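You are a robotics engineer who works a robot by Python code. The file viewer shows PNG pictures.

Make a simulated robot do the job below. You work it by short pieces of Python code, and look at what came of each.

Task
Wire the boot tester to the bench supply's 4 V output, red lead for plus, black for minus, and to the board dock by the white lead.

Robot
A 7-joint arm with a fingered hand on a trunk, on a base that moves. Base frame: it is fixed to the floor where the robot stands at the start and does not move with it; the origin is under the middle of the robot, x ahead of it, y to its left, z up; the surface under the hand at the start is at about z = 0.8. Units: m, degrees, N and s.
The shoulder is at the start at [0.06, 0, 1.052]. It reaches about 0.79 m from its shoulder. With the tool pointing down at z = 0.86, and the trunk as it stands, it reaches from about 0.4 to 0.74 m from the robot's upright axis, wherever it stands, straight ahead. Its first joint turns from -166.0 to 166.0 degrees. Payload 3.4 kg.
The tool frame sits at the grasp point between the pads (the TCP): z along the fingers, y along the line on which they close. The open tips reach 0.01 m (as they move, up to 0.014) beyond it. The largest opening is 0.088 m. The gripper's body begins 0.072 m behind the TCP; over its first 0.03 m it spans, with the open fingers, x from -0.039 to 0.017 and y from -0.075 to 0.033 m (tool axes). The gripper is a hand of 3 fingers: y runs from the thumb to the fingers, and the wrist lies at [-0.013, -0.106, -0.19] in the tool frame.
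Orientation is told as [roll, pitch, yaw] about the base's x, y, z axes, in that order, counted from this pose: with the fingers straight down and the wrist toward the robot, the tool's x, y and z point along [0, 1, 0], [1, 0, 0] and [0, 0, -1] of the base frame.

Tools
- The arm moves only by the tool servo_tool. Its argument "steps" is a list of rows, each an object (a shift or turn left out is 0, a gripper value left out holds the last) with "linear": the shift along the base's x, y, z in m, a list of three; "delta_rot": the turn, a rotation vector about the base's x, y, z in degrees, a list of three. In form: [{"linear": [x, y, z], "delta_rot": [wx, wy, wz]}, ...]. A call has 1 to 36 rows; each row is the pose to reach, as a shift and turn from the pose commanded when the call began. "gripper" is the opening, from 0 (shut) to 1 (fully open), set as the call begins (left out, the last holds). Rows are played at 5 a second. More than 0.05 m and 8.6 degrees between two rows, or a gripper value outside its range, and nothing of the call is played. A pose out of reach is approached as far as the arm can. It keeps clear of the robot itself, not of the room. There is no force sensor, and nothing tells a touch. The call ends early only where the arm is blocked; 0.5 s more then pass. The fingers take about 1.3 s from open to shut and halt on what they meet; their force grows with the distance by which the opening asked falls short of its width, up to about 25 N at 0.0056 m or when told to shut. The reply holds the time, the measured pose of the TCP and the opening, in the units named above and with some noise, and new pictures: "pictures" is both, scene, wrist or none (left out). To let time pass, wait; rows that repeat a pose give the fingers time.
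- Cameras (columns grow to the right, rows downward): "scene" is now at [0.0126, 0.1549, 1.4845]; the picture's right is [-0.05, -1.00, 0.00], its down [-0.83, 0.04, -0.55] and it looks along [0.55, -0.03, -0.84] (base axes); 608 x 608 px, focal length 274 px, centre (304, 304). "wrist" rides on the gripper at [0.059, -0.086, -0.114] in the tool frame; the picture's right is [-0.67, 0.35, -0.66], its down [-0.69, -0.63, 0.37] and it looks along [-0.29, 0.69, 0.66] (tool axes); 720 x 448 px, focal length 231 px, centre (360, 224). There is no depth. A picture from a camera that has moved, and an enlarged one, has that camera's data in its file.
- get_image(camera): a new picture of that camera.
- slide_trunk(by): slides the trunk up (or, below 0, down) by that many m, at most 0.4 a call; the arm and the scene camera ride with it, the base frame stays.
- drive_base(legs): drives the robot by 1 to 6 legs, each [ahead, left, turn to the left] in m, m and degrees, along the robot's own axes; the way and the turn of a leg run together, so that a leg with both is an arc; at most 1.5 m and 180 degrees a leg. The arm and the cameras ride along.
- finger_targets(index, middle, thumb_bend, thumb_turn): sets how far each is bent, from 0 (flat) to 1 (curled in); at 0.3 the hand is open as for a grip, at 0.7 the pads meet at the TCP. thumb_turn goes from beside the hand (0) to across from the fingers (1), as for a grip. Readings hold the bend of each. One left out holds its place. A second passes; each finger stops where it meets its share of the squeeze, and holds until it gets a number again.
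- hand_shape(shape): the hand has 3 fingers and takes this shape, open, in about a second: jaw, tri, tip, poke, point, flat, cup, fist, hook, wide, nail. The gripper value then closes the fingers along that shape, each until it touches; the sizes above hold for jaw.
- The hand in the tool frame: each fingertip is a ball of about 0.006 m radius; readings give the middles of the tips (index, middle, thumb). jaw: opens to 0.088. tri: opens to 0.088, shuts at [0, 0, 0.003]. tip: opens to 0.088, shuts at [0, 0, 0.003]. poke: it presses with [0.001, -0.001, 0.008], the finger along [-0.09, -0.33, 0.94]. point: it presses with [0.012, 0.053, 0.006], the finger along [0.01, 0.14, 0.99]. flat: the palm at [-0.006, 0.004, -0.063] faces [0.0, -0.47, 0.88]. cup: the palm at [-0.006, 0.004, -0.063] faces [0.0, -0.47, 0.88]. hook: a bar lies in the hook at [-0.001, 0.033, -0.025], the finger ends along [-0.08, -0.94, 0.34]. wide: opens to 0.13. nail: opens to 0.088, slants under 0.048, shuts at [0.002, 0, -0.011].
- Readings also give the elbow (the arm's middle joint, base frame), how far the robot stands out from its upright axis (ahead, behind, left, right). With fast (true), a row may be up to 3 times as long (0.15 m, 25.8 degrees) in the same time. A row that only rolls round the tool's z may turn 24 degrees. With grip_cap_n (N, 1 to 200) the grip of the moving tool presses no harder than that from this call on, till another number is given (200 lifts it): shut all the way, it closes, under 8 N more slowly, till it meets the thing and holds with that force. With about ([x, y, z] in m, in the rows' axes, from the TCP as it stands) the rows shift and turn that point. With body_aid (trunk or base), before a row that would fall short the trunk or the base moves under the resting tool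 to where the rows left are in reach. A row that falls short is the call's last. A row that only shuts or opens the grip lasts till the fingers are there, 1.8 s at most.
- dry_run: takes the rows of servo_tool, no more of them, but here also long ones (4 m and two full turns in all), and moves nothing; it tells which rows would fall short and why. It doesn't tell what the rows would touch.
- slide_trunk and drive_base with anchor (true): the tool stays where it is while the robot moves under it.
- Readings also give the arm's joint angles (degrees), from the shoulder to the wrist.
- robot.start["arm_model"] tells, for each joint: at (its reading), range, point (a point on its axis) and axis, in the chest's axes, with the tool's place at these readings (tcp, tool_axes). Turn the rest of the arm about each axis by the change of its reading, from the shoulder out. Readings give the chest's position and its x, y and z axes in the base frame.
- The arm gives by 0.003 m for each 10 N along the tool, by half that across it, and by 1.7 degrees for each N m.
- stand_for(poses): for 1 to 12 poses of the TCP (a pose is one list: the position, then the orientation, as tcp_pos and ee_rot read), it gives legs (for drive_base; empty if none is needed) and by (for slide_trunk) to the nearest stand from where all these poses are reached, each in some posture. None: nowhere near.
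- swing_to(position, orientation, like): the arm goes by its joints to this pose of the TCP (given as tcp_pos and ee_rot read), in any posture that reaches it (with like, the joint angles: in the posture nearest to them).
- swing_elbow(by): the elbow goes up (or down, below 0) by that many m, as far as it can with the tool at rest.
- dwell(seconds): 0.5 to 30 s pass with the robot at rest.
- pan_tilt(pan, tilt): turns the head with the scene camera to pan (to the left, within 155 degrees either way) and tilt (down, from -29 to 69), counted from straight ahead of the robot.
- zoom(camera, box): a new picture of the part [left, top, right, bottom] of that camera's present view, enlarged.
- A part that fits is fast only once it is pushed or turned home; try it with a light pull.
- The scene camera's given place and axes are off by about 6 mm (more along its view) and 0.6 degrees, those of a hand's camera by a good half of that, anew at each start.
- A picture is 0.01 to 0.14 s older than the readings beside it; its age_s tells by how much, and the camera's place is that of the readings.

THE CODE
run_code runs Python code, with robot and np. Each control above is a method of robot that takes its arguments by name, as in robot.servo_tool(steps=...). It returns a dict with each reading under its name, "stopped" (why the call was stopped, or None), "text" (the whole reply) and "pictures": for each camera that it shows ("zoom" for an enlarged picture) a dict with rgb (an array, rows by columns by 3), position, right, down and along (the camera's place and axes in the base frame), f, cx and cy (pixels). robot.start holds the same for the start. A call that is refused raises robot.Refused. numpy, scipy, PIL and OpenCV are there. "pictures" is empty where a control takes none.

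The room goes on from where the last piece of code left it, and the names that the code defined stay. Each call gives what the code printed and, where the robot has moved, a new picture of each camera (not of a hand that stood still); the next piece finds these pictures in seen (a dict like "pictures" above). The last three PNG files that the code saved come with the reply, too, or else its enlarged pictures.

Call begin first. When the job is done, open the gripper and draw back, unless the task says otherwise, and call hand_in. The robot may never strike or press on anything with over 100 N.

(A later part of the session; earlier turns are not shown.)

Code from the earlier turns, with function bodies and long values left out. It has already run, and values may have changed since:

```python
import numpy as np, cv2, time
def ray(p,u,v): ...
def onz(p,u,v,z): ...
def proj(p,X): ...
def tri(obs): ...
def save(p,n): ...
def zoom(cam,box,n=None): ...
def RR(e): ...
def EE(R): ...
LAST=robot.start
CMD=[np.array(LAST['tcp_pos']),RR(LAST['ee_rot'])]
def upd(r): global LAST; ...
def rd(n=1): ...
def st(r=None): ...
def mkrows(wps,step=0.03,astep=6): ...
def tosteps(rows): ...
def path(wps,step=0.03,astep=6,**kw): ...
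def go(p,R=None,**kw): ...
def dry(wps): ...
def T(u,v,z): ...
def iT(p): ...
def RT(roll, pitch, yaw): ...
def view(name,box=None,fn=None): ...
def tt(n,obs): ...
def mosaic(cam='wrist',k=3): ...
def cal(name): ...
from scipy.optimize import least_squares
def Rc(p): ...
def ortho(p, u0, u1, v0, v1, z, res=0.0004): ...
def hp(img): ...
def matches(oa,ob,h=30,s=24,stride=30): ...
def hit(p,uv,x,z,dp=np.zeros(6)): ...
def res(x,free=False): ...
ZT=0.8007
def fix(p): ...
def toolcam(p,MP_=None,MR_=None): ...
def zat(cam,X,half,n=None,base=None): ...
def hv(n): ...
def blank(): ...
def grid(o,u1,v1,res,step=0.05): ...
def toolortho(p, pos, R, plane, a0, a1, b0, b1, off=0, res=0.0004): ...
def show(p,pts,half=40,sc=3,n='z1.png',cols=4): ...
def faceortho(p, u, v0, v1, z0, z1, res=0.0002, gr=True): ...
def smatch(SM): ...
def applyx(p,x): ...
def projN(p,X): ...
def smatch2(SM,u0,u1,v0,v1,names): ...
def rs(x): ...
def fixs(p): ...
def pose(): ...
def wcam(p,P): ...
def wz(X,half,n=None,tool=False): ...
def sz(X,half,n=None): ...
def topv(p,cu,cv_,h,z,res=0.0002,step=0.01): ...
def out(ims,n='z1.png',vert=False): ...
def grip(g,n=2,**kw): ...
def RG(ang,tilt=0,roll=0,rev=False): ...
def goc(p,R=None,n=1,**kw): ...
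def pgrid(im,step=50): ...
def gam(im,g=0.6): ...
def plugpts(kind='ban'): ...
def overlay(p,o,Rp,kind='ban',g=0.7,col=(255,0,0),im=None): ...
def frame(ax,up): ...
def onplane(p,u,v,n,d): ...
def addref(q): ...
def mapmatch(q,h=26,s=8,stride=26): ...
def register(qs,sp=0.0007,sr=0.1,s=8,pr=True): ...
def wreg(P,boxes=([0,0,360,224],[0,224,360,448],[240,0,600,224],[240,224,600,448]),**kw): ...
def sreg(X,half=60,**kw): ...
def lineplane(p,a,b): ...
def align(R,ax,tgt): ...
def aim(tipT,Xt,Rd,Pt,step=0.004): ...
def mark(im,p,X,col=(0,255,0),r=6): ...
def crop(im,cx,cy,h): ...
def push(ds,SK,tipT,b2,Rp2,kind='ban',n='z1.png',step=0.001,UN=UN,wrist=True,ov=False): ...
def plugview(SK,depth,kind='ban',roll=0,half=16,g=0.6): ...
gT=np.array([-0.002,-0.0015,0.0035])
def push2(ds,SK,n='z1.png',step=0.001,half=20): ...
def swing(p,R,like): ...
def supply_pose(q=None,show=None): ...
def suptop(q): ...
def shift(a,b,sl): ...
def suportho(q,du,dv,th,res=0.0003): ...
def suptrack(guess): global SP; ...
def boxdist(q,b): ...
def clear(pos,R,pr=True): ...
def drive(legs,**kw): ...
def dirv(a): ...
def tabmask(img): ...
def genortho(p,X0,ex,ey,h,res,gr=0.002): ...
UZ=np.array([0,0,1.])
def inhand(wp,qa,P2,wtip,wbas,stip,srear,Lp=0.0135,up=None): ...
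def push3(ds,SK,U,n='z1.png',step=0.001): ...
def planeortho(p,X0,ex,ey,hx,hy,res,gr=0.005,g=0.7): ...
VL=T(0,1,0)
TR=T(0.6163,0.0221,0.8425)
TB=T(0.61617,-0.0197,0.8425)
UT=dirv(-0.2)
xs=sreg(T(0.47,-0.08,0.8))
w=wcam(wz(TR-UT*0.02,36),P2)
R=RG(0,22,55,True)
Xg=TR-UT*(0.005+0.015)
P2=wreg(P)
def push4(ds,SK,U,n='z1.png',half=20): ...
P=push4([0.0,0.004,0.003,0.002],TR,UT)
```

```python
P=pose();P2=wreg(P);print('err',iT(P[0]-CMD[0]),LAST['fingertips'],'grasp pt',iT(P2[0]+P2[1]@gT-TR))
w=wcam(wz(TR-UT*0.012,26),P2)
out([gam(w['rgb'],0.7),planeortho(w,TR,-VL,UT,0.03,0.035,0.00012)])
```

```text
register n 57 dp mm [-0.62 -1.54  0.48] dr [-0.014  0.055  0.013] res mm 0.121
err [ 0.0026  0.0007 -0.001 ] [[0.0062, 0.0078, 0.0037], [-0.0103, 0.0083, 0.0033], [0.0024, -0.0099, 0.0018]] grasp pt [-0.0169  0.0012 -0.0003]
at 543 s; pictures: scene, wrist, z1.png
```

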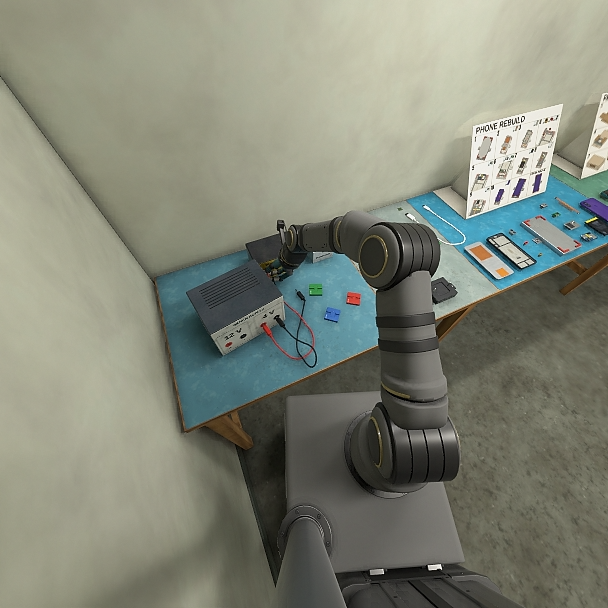

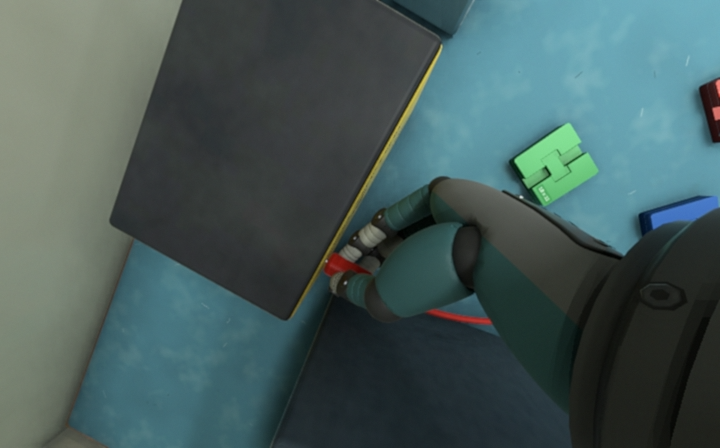

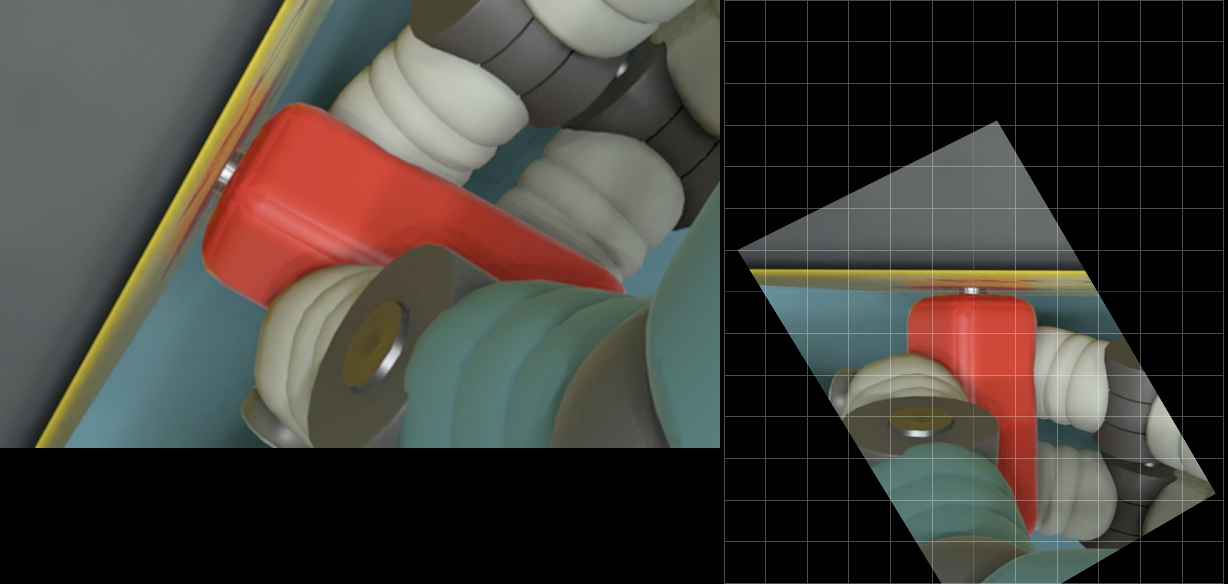

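```python
def press(U,ds,step=0.0015):
    for d in ds:
        go(CMD[0]+U*d,step=step);P=pose();print('adv',d,'err along',round(float((P[0]-CMD[0])@U),4),iT(P[0]-CMD[0]),LAST['gripper_width'],LAST['bend'])
    return P
press(UT,[0.008,0.002,0.0015,-0.006]);P=pose();P2=wreg(P);print('grasp pt',iT(P2[0]+P2[1]@gT-TR))
grip(0.19,7)
go(CMD[0]+CMD[1]@np.array([0,0,-0.025])-UT*0.002,step=0.006)
go(CMD[0]+T(0.004,-0.005,0.02),RG(0,22,45,True),step=0.008);P=pose();P2=wreg(P)
w=wcam(wz(TR-UT*0.012,26),P2)
out([gam(w['rgb'],0.7),planeortho(w,TR,-VL,UT,0.03,0.035,0.00012)])
```

```text
adv 0.008 err along -0.0037 [-0.0037 -0.0004 -0.0009] 0.0055 [0.67, 0.68, 0.65, 1.0]
adv 0.002 err along -0.0047 [-0.0047 -0.     -0.0011] 0.006 [0.68, 0.68, 0.65, 1.0]
adv 0.0015 err along -0.0055 [-0.0055 -0.0006 -0.0005] 0.006 [0.68, 0.68, 0.65, 1.0]
adv -0.006 err along -0.0003 [-0.0003 -0.0002 -0.001 ] 0.006 [0.68, 0.68, 0.65, 1.0]
register n 54 dp mm [-1.12 -0.92  0.21] dr [0.036 0.008 0.054] res mm 0.1
grasp pt [-0.0146  0.0008 -0.0005]
register n 114 dp mm [-1.14 -0.73  0.13] dr [0.047 0.035 0.048] res mm 0.082
at 555 s; pictures: scene, wrist, z1.png
```

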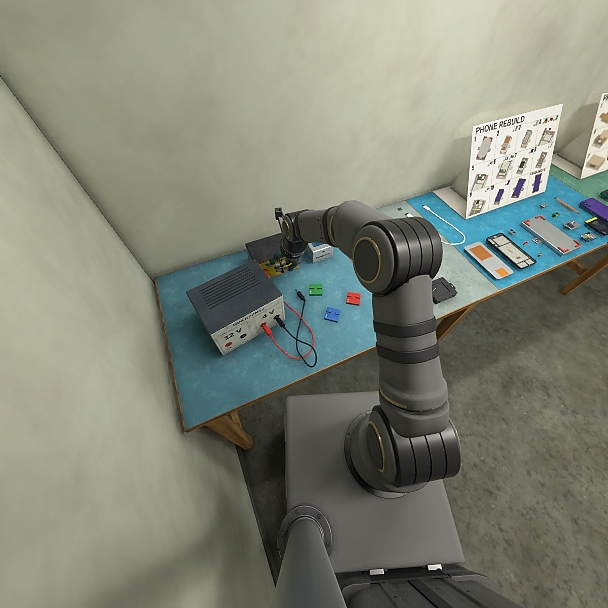

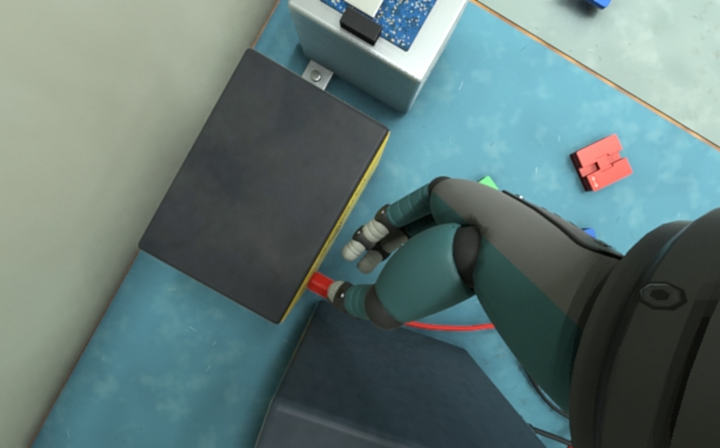

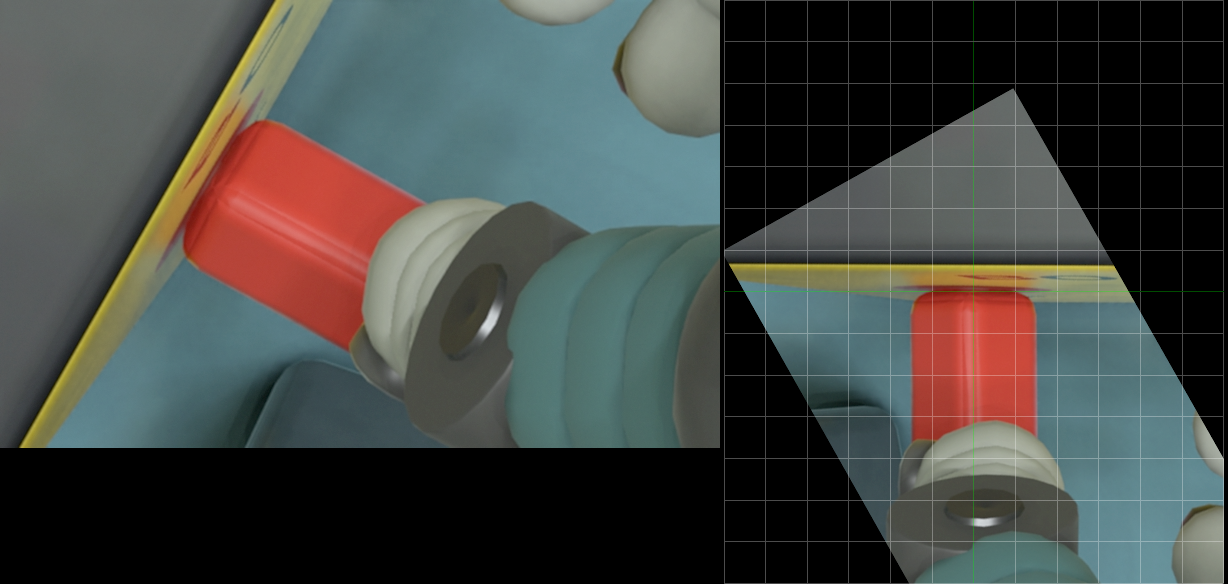

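```python
go(CMD[0]+T(-0.03,-0.03,0.06),step=0.015)
wps=[(T(0.50,-0.07,0.99),RT(0,20,-30)),(T(0.48,-0.08,0.97),RT(0,10,30)),(T(0.49,-0.07,0.93),RG(2,6,0))]
print(dry(wps));path(wps,step=0.025,gripper=0.24);st();P=pose();P2=wreg(P)
X=T(0.51,-0.045,0.806);w=wcam(wz(X,45),P2);q=applyx(sz(T(0.46,-0.01,0.82),65),xs)
out([topv(w,0.51,-0.045,0.05,ZT+0.006,0.00016),gam(q['rgb'],0.8)],'z1.png')
```

```text
would fall short: row 3 (row 3: joint 6, 7 at its end (1 is at the shoulder); short by 0.007 m and 42.0 degrees; another posture of the arm reaches the last pose; with body_aid the robot looks for a place from which the rows are in reach)
fingertips at the last pose, as now bent (base frame): [[0.473, 0.124, 0.925], [0.486, 0.13, 0.928], [0.488, 0.099, 0.928]]
t 564.0 tcp [0.4831, 0.1136, 0.9296] rot [-6.0, -0.1, 113.1] w 0.0208 q [39.8, 51.2, 61.7, 87.3, -6.5, 65.9, -101.4] elb [0.2459, -0.1145, 1.2033]
register n 143 dp mm [-0.64  0.31  0.58] dr [-0.036  0.013  0.021] res mm 0.081
at 565 s; pictures: scene, wrist, z1.png
```

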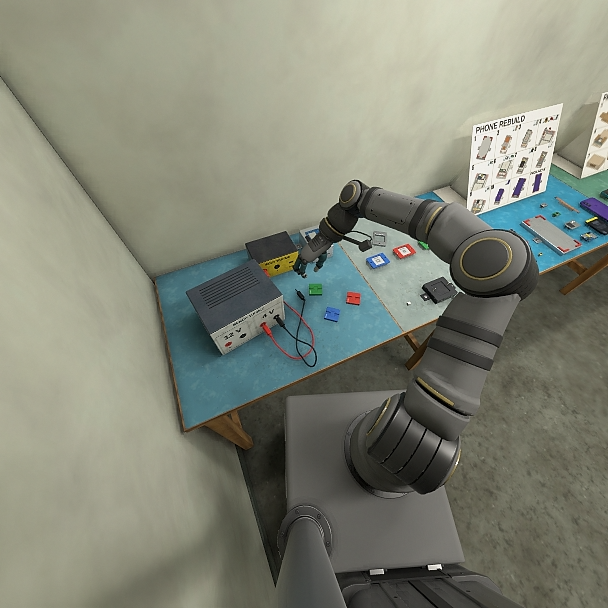

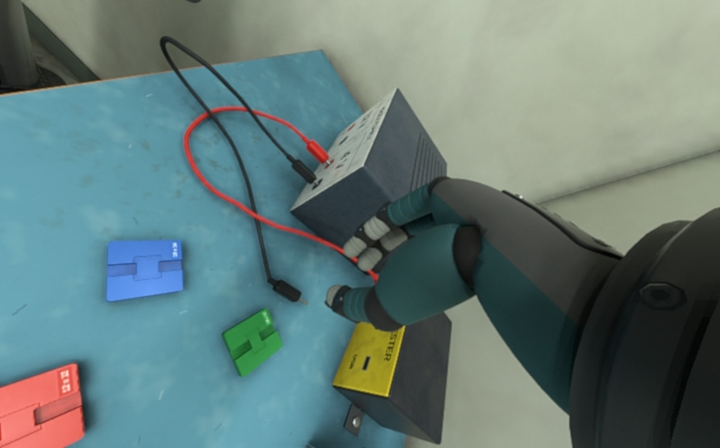

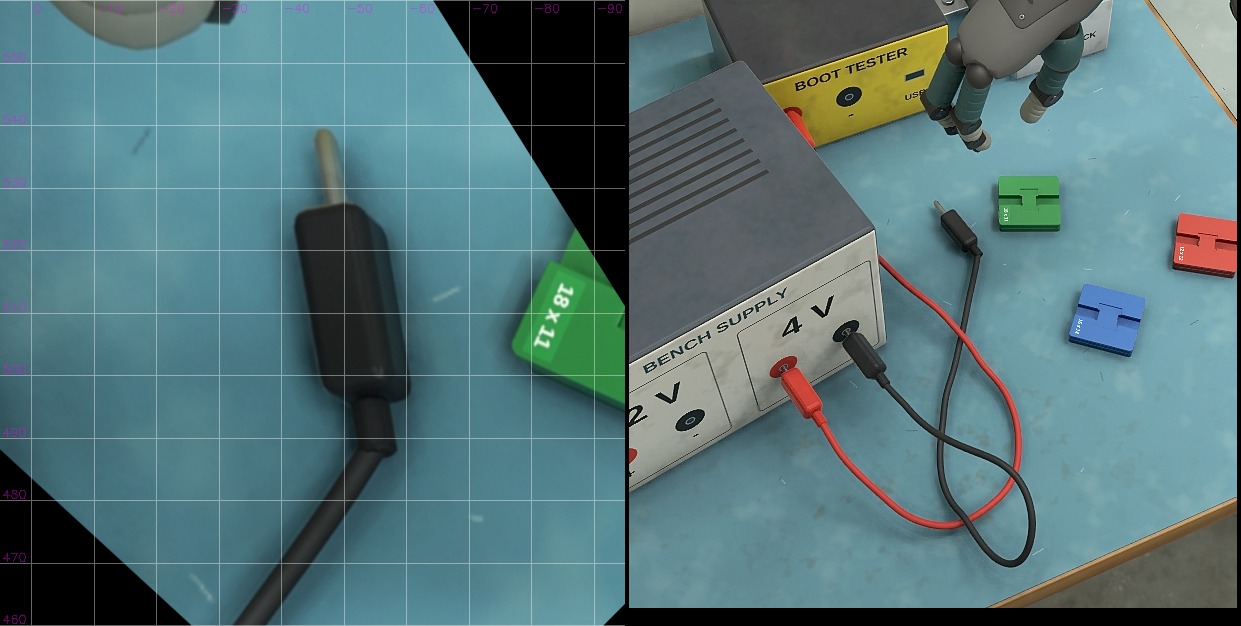

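```python
Rr=RG(9.9,5,0);Xr=T(0.5109,-0.0515,0.8112)-Rr@np.array([0,-0.0012,0]);clear(Xr,Rr)
aim(np.zeros(3),Xr+[0,0,0.012],Rr,P2,step=0.015);grip(0.205,3);P=pose();P2=wreg(P);print(iT(P2[0]-Xr))
aim(np.zeros(3),Xr+[0,0,-0.0012],Rr,P2,step=0.003);P=pose();P2=wreg(P);print(iT(P2[0]-Xr),LAST['fingertips'])
a=wz([0.003,0,0.003],36,tool=True)
grip(0.0,7,grip_cap_n=9);P=pose();P2=wreg(P);print(iT(P2[0]-Xr),LAST['gripper_width'],LAST['fingertips'])
b=wz([0.008,0,0.003],30,tool=True);bs=applyx(sz(Xr,16),xs);Pb=P2
go(CMD[0]+[0,0,0.007],step=0.003);go(CMD[0]+[0,0,0.02],step=0.01);print(LAST['gripper_width'],LAST['fingertips'])
c=wz([0.008,0,0.003],30,tool=True);out([pgrid(gam(b['rgb'],0.6)),pgrid(gam(c['rgb'],0.6))],'z1.png');out([gam(a['rgb'],0.6),pgrid(gam(bs['rgb'],0.6))],'z2.png')
```

```text
{'supply': (0.046, 'mcp1'), 'reach': 0.489}
register n 27 dp mm [-0.35  0.48  0.16] dr [ 0.004 -0.004 -0.042] res mm 0.051
[-0.0021 -0.0004  0.012 ]
register n 21 dp mm [-0.43  0.31  0.26] dr [-0.055  0.05  -0.049] res mm 0.104
[ 0.0018  0.001  -0.0001] [[0.0049, 0.0145, 0.0026], [-0.009, 0.0154, 0.0026], [0.0005, -0.0145, 0.0036]]
register n 23 dp mm [-0.47 -0.01  0.54] dr [-0.006  0.042  0.013] res mm 0.072
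[0.0011 0.0014 0.0006] 0.005 [[0.0049, 0.0092, 0.0036], [-0.0089, 0.008, 0.0039], [-0.0002, -0.0114, 0.0036]]
0.0064 [[0.0049, 0.0092, 0.0036], [-0.0077, 0.0095, 0.0031], [0.0009, -0.0111, 0.0023]]
at 574 s; pictures: scene, wrist, z1.png, z2.png
```

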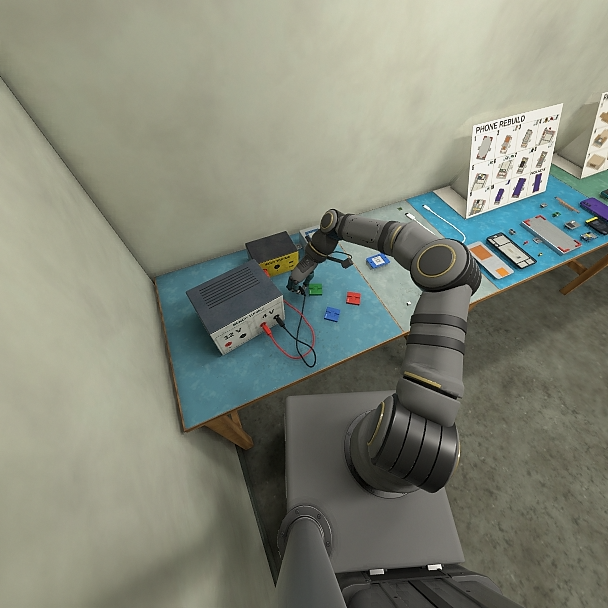

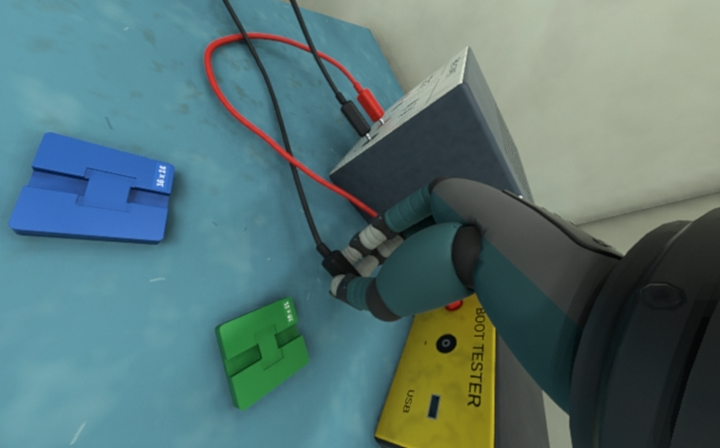

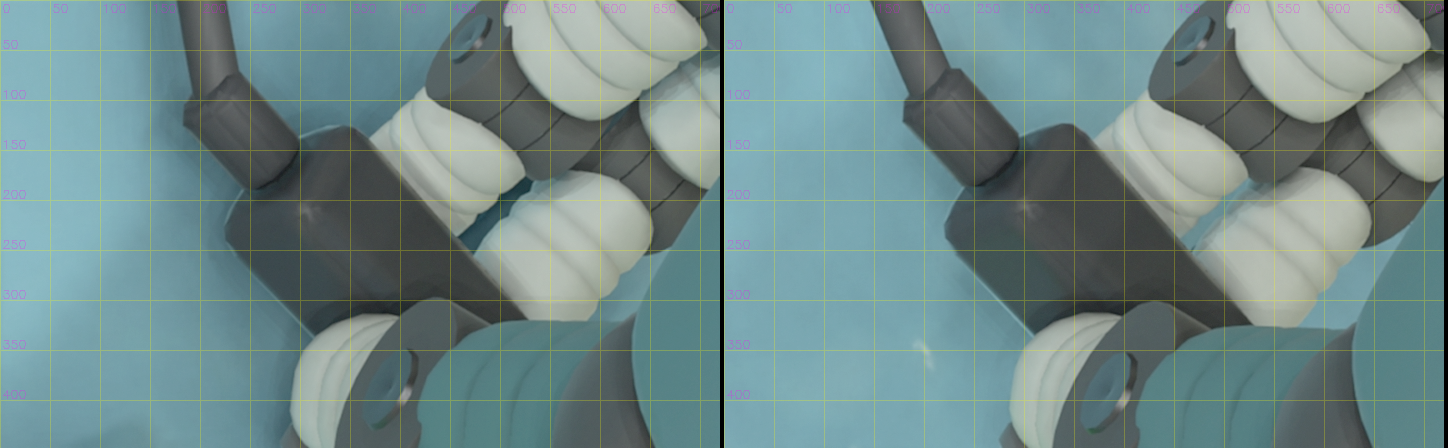

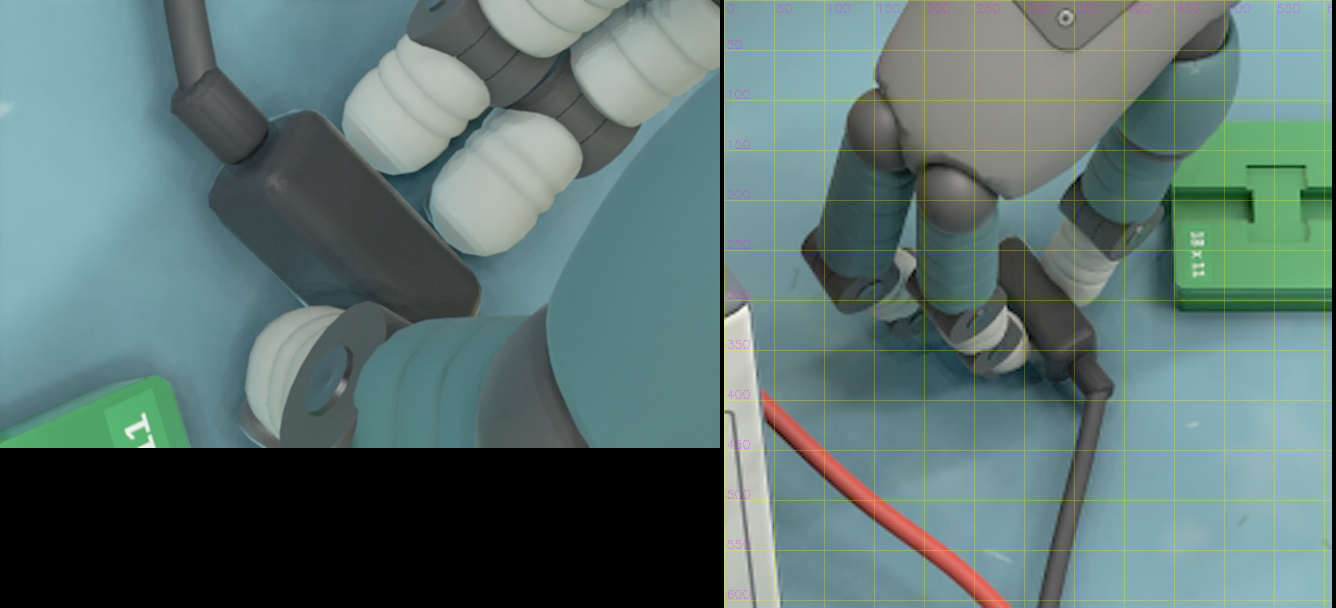

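```python
bw=wcam(b,Pb);reP=Pb[1].T@(onz(bw,212,100,ZT+0.006)-Pb[0]);rbP=Pb[1].T@(onz(bw,277,168,ZT+0.006)-Pb[0]);upT=Pb[1].T@UZ
axP=Pb[1].T@dirv(9.9);print(reP,rbP,(rbP-reP)/np.linalg.norm(rbP-reP),axP)
tipT=reP+axP*0.0522;ax=axP;print(tipT)
Ri=RG(0,5,-14);clear(TB+UT*0.009-Ri@tipT,Ri)
aim(tipT,TB-UT*0.018,Ri,(CMD[0]+Pb[0]-Xr*0-(Xr+[0,0,-0.0012])*0-Pb[0],CMD[1]),step=0.012);st();P=pose();P2=wreg(P);xs=sreg(T(0.47,-0.08,0.8))
qa=applyx(sz(P2[0]+P2[1]@np.array([-0.005,0,0.005]),16),xs);wp=wcam(wz([0.008,-0.002,0.004],24,tool=True),P2)
Rp2=frame(ax,upT);b2=tipT-ax*0.0135
out([pgrid(gam(qa['rgb'],0.7)),overlay(qa,P2[0]+P2[1]@b2,P2[1]@Rp2)],'z1.png');out([pgrid(gam(wp['rgb'],0.6)),overlay(wp,P2[0]+P2[1]@b2,P2[1]@Rp2)],'z2.png')
```

```text
[ 0.0245 -0.0005  0.003 ] [ 0.0165 -0.0007  0.0037] [-0.996  -0.0238  0.0865] [-0.9962 -0.0005  0.0866]
[-0.0275 -0.0005  0.0075]
{'supply': (0.039, 'pip1'), 'tester': (0.003, 'dip2'), 'reach': 0.558}
t 576.1 tcp [0.5383, 0.1876, 0.8471] rot [-4.6, -14.2, 111.2] w 0.0064 q [21.0, 77.1, 56.9, 58.0, -5.0, 69.3, -104.7] elb [0.3106, -0.0664, 1.0956]
register n 17 dp mm [-0.73  0.26  0.11] dr [-0.017  0.008 -0.056] res mm 0.073
register n 168 dp mm [-0.16 -0.2  -0.11] dr [ 0.009 -0.008  0.01 ] res mm 0.044
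 scene shift mm [-0.04 -0.13  0.  ]
at 577 s; pictures: scene, wrist, z1.png, z2.png
```

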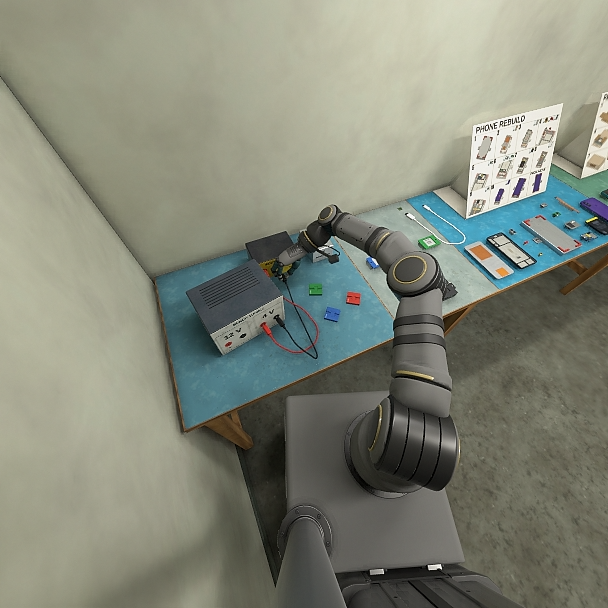

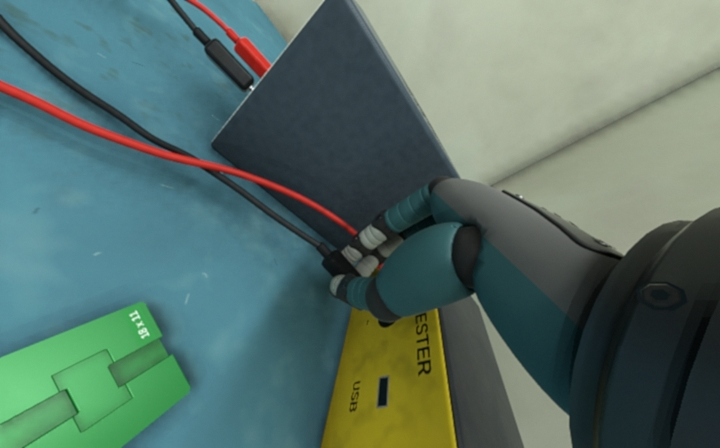

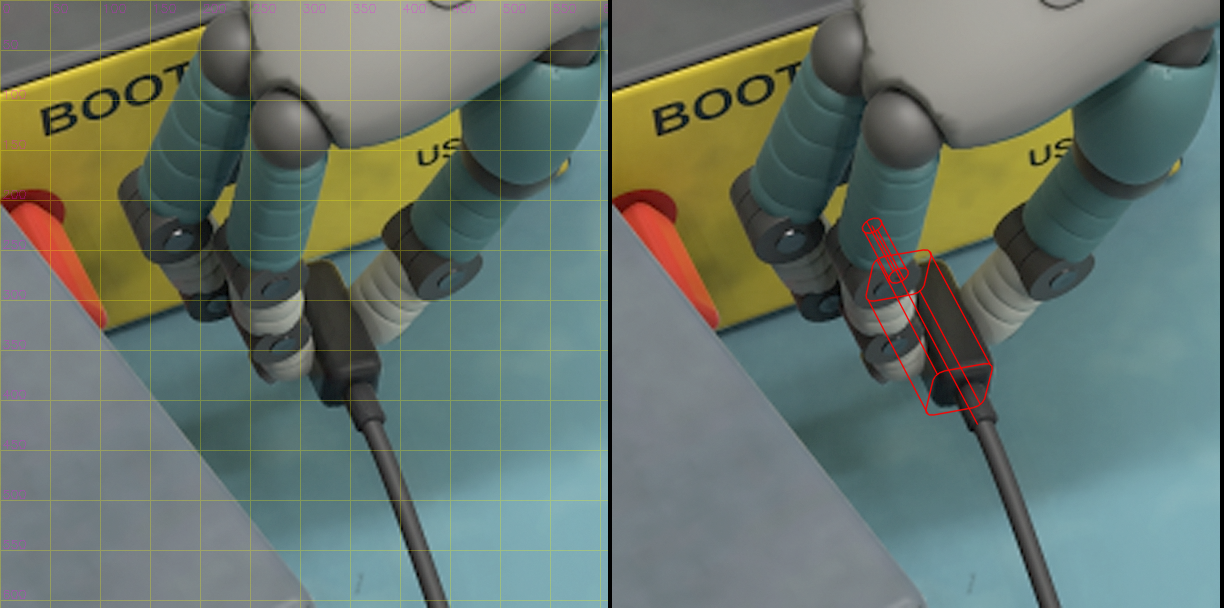

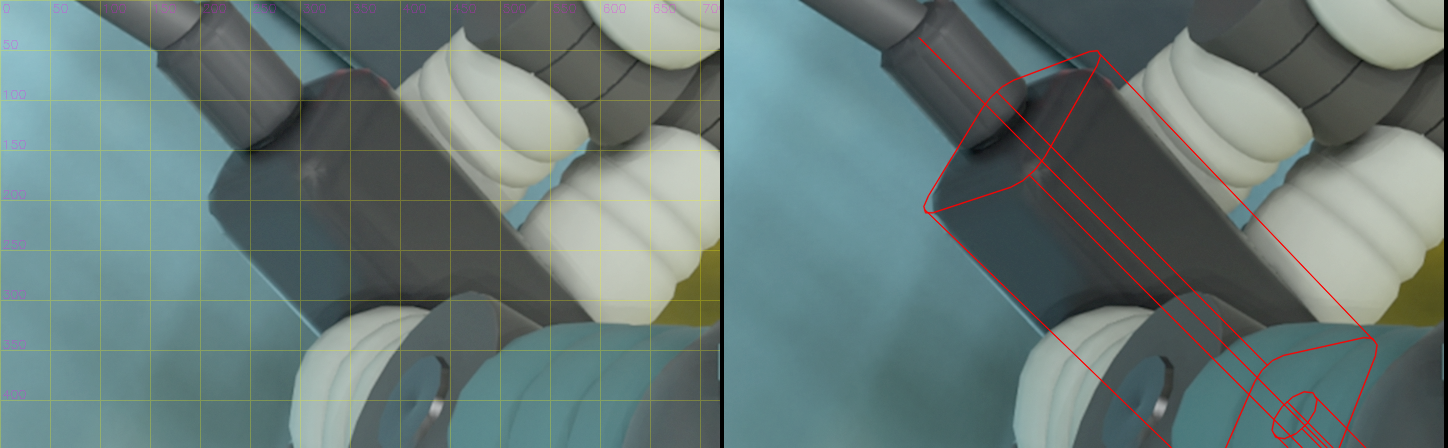

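```python
Ri=RG(0,5,12)
aim(tipT,TB-UT*0.012,Ri,P2,step=0.012);P=pose();P2=wreg(P)
qa=applyx(sz(P2[0]+P2[1]@np.array([-0.005,0,0.005]),16),xs);wp=wcam(wz([0.008,-0.002,0.004],24,tool=True),P2)
out([pgrid(gam(qa['rgb'],0.7)),mark(overlay(qa,P2[0]+P2[1]@b2,P2[1]@Rp2),qa,TB)],'z1.png');out([pgrid(gam(wp['rgb'],0.6)),overlay(wp,P2[0]+P2[1]@b2,P2[1]@Rp2)],'z2.png')
```

```text
register n 28 dp mm [-1.1  -0.32 -0.03] dr [-0.024 -0.09   0.026] res mm 0.069
at 580 s; pictures: scene, wrist, z1.png, z2.png
```

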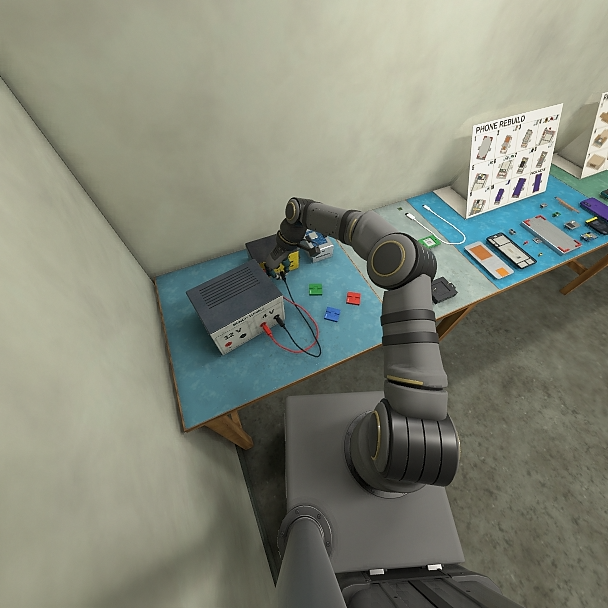

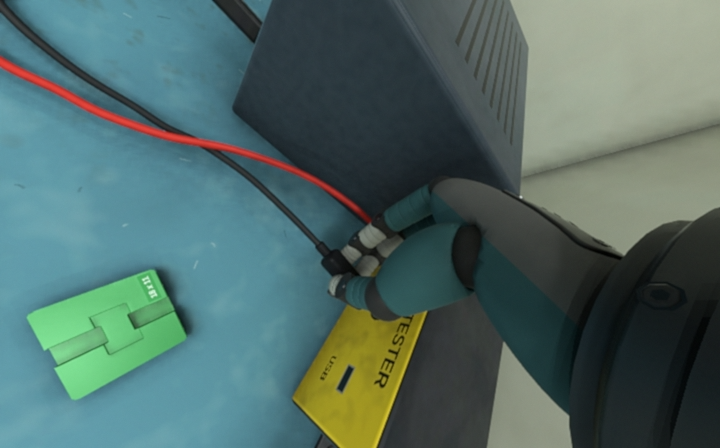

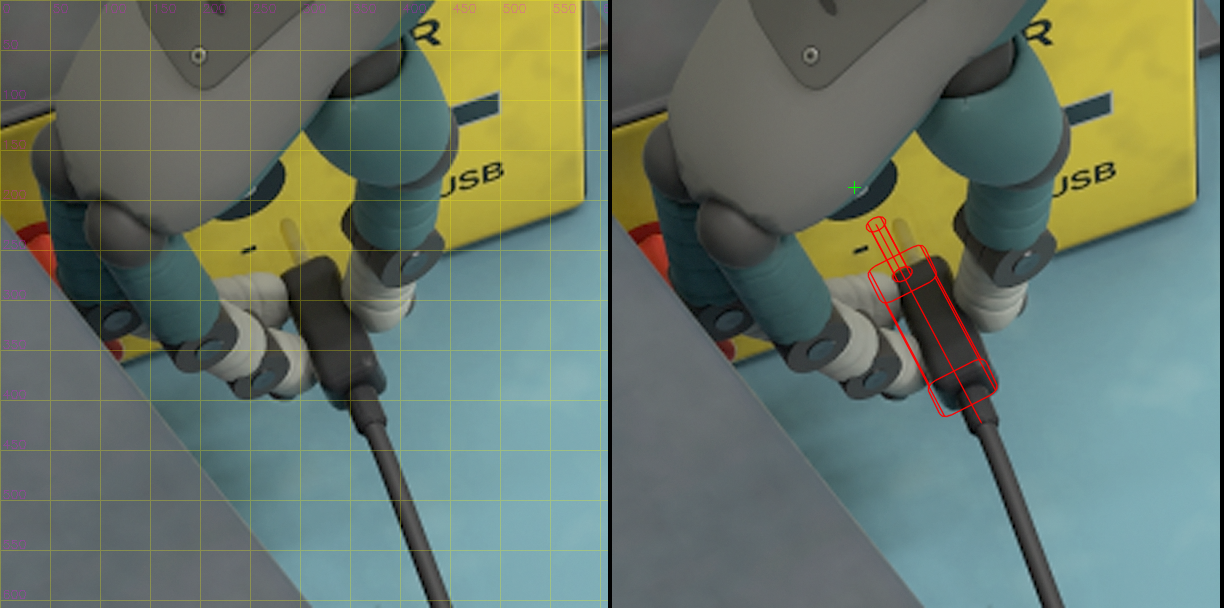

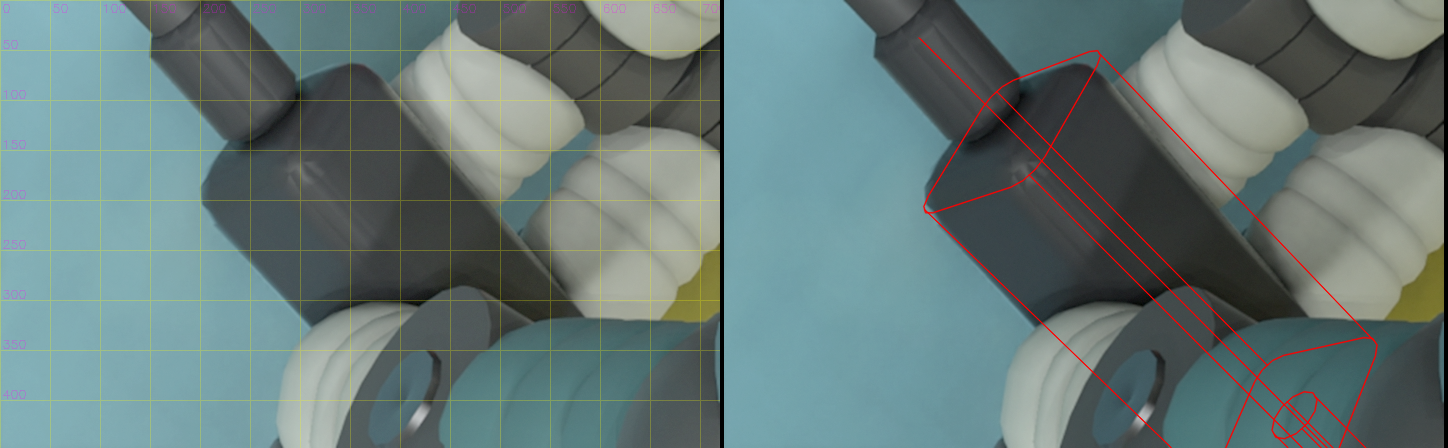

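```python
def fitplug(P2,pts,edges,L,x0):
    """pts: (picture,u,v,distance behind the tip); edges: (picture, edge a, edge b); unknown tip and axis in the tool frame"""
    def f(x):
        tip=x[:3];ax=np.array([np.sign(x0[1][0]),x[3],x[4]]);ax/=np.linalg.norm(ax);r=[]
        tw,aw=P2[0]+P2[1]@tip,P2[1]@ax
        for p,u,v,s,sig in pts:
            X=tw-aw*s;d=(X-p['position'])@p['along'];r+=list((proj(p,X)-[u,v])*d/p['f']/sig)
        for p,ea,eb,s0,s1,sig in edges:
            na,_=lineplane(p,*ea);nb,_=lineplane(p,*eb);n=na+nb*np.sign(na@nb);n/=np.linalg.norm(n)
            r+=[n@(tw-aw*s-p['position'])/sig for s in (s0,s1)]
        r.append((x[4]-x0[1][2]/abs(x0[1][0]))/0.05)
        return np.array(r)
    z=least_squares(f,np.r_[x0[0],x0[1][1],x0[1][2]],x_scale=[1e-3]*3+[0.02]*2);x=z.x;ax=np.array([np.sign(x0[1][0]),x[3],x[4]]);ax/=np.linalg.norm(ax)
    print('tip',x[:3],'ax',ax,'res',np.round(z.fun,1),'sd mm',np.round(np.sqrt(np.diag(np.linalg.inv(z.jac.T@z.jac)))[:3]*1000,2));return x[:3],ax
tipT,ax=fitplug(P2,[(qa,288,221,0,0.0003),(qa,372,428,0.0524,0.0004),(wp,189,30,0.0524,0.0002),(wp,263,110,0.0435,0.0003)],[(wp,((392,80),(572,298)),((208,212),(310,325)),0.04,0.024,0.00012)],0.0524,(tipT,ax))
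Rp2=frame(ax,upT);b2=tipT-ax*0.0135
Rd=align(P2[1],ax,UT);clear(TB+UT*0.009-Rd@tipT,Rd)
aim(tipT,TB-UT*0.004,Rd,P2);P=pose();P2=wreg(P);print('tip-socket',iT(P2[0]+P2[1]@tipT-TB+UT*0.004))
qa=applyx(sz(P2[0]+P2[1]@np.array([-0.005,0,0.005]),16),xs);wp=wcam(wz([0.008,-0.002,0.004],24,tool=True),P2)
out([pgrid(gam(qa['rgb'],0.7)),mark(overlay(qa,P2[0]+P2[1]@b2,P2[1]@Rp2),qa,TB)],'z1.png');out([pgrid(gam(wp['rgb'],0.6)),overlay(wp,P2[0]+P2[1]@b2,P2[1]@Rp2)],'z2.png')
```

```text
tip [-0.0257 -0.0045  0.0067] ax [-0.9931 -0.0727  0.0921] res [-2.  -0.8 -0.  -0.9 -0.6 -3.7  2.5  1.9  1.4  0.8  0.1] sd mm [0.22 0.26 0.41]
{'supply': (0.015, 'mcp1'), 'tester': (0.002, 'mid'), 'reach': 0.547}
register n 22 dp mm [-0.84 -0.59 -0.07] dr [-0.021 -0.052  0.044] res mm 0.08
tip-socket [-0.0007  0.0007 -0.0005]
at 582 s; pictures: scene, wrist, z1.png, z2.png
```

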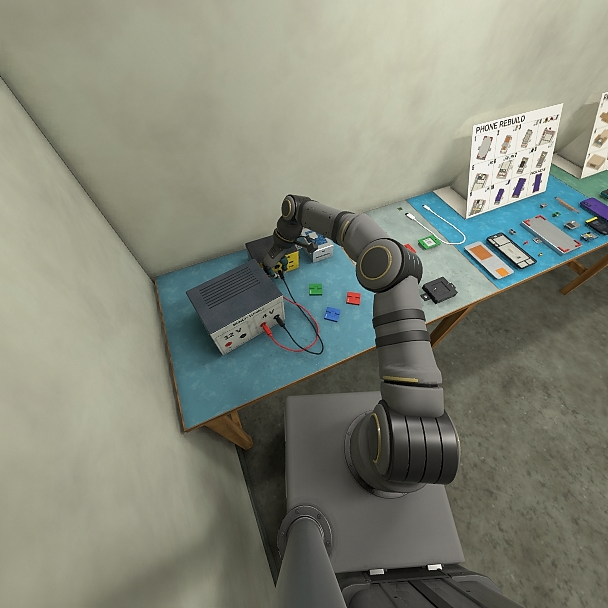

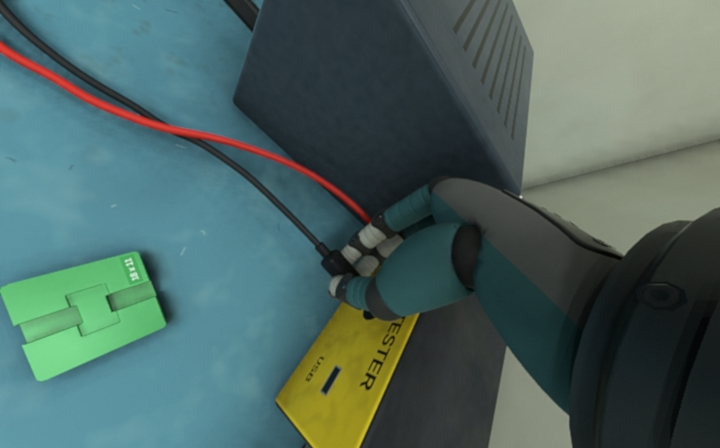

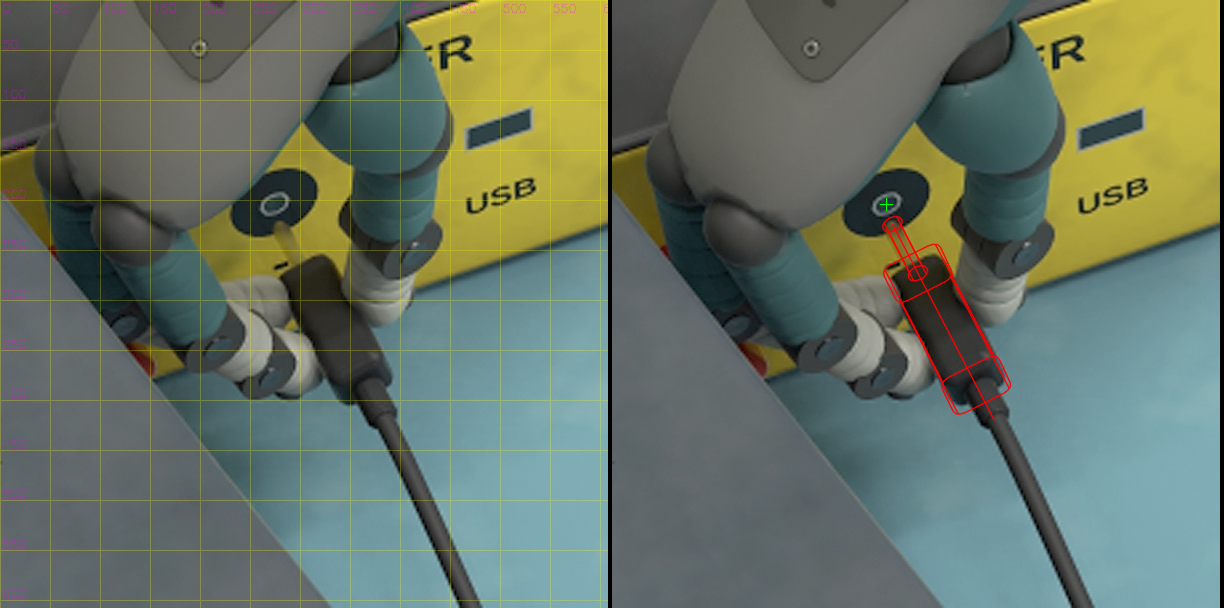

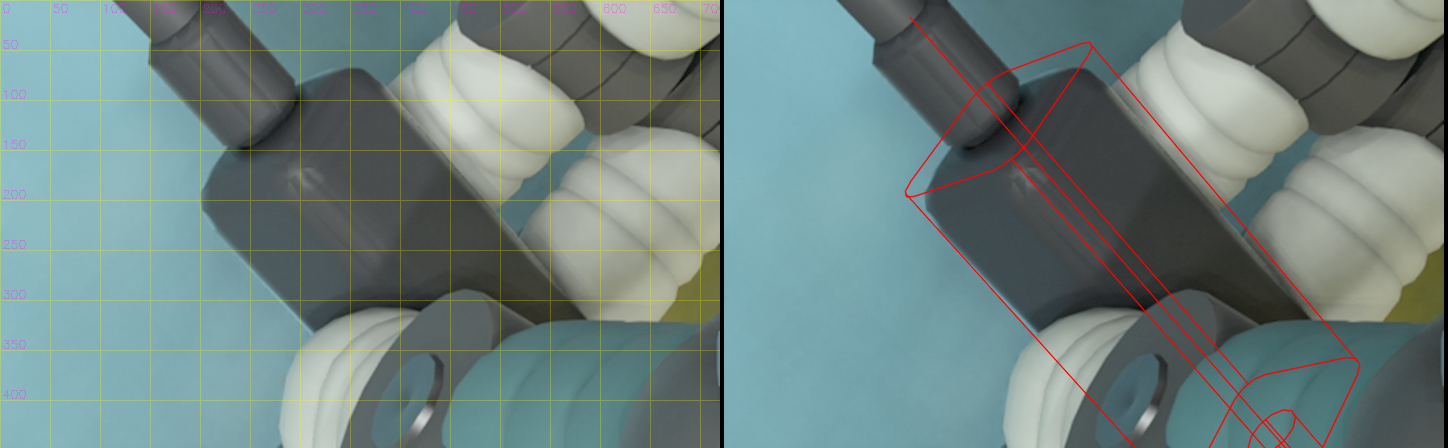

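```python
aim(tipT,TB-UT*0.0015,Rd,P2)
P=push3([0.0015,0.002,0.003,0.003],TB,UT)
```

```text
adv 0.0015 tip-socket(read) [-0.0003  0.0007 -0.0005] cmd err [-0.0008  0.0014 -0.0001] 0.0062 [0.66, 0.69, 0.66, 1.0]
adv 0.002 tip-socket(read) [ 0.0023  0.0002 -0.0004] cmd err [-0.0001  0.001  -0.    ] 0.0062 [0.66, 0.69, 0.66, 1.0]
adv 0.003 tip-socket(read) [ 0.0041  0.0008 -0.0006] cmd err [-0.0013  0.0016 -0.0002] 0.0061 [0.66, 0.69, 0.66, 1.0]
adv 0.003 tip-socket(read) [ 0.0064  0.0001 -0.0005] cmd err [-0.002   0.0009 -0.0001] 0.0061 [0.66, 0.69, 0.66, 1.0]
at 588 s; pictures: scene, wrist, z1.png
```

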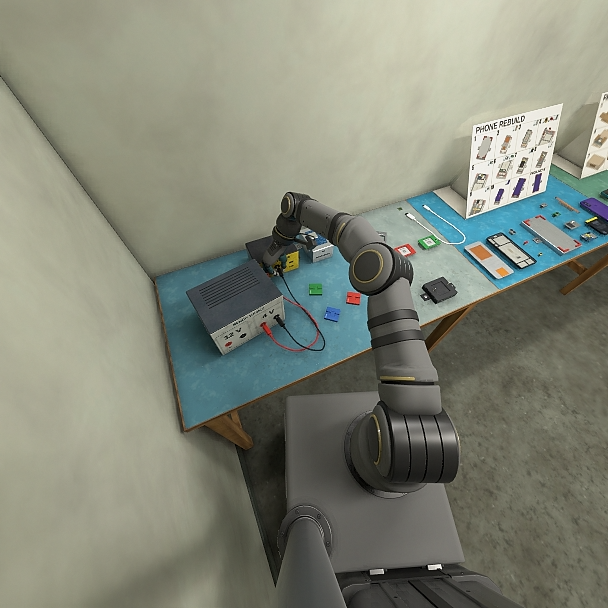

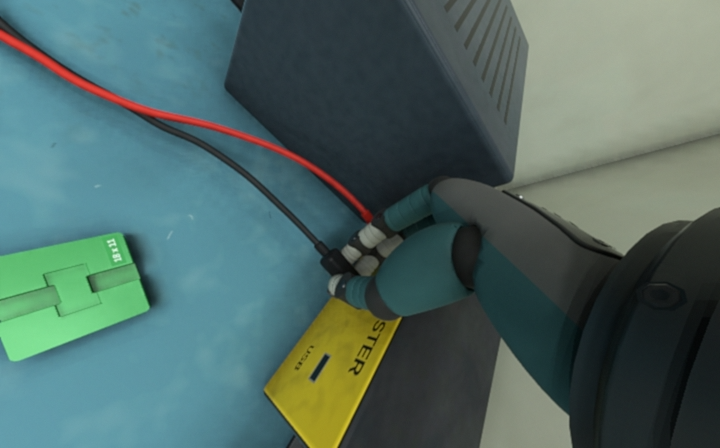

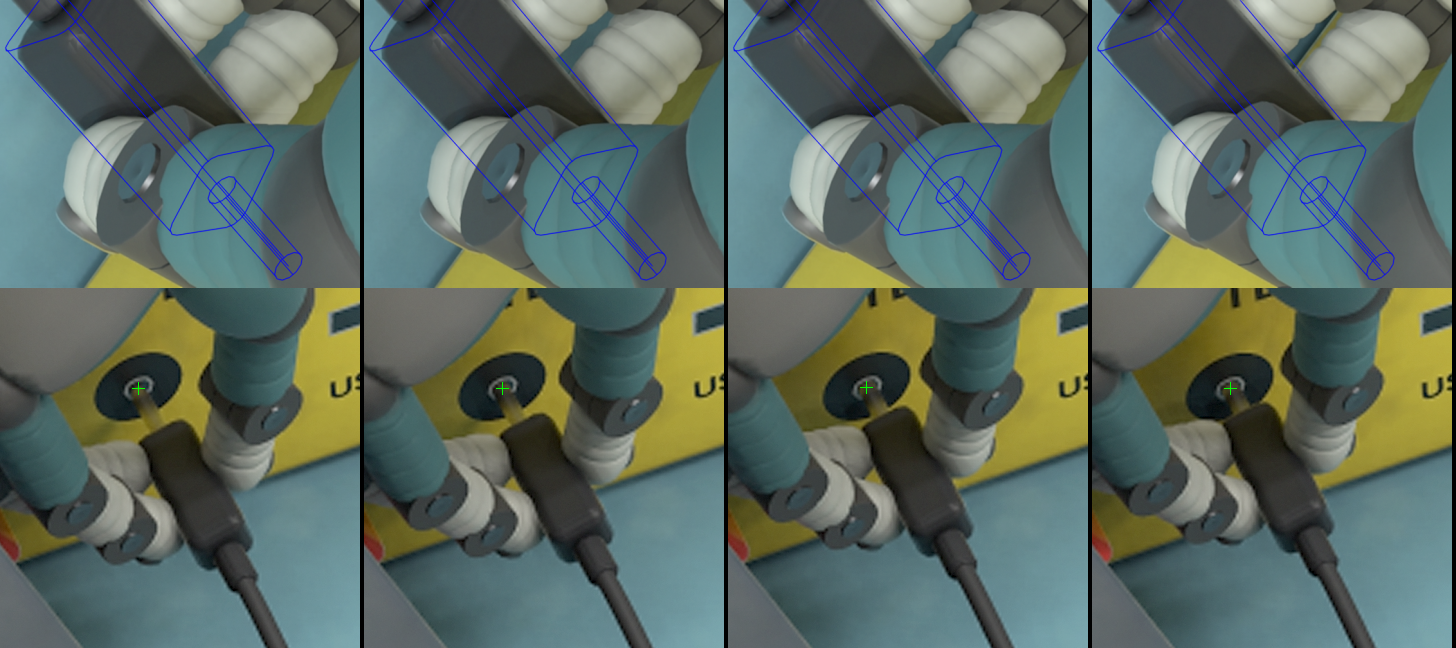

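```python
press(UT,[0.003,0.002,-0.0025],step=0.001)
grip(0.18,6);P=pose();P2=wreg(P)
a=applyx(sz(TB-UT*0.015,16),xs)
R=RG(0,18,10);Xg=TB-UT*(0.005+0.0175);clear(Xg-R@gT+UT*0.005,R)
aim(gT,Xg,R,P2,step=0.003);P=pose()
b=applyx(sz(TB-UT*0.015,16),xs)
out([mark(gam(x['rgb'],0.7),x,TB) for x in (a,b)])
```

```text
adv 0.003 err along -0.0019 [-0.0019  0.0023  0.0002] 0.0064 [0.66, 0.69, 0.66, 1.0]
adv 0.002 err along -0.0021 [-0.0021  0.0004  0.001 ] 0.007 [0.66, 0.69, 0.66, 1.0]
adv -0.0025 err along -0.0012 [-0.0012  0.001  -0.0009] 0.007 [0.66, 0.69, 0.66, 1.0]
register n 19 dp mm [ 0.51 -0.65  0.38] dr [ 0.074 -0.059  0.072] res mm 0.077
{'supply': (0.016, 'mcp1'), 'tester': (0.004, 'mid'), 'reach': 0.497}
at 597 s; pictures: scene, wrist, z1.png
```

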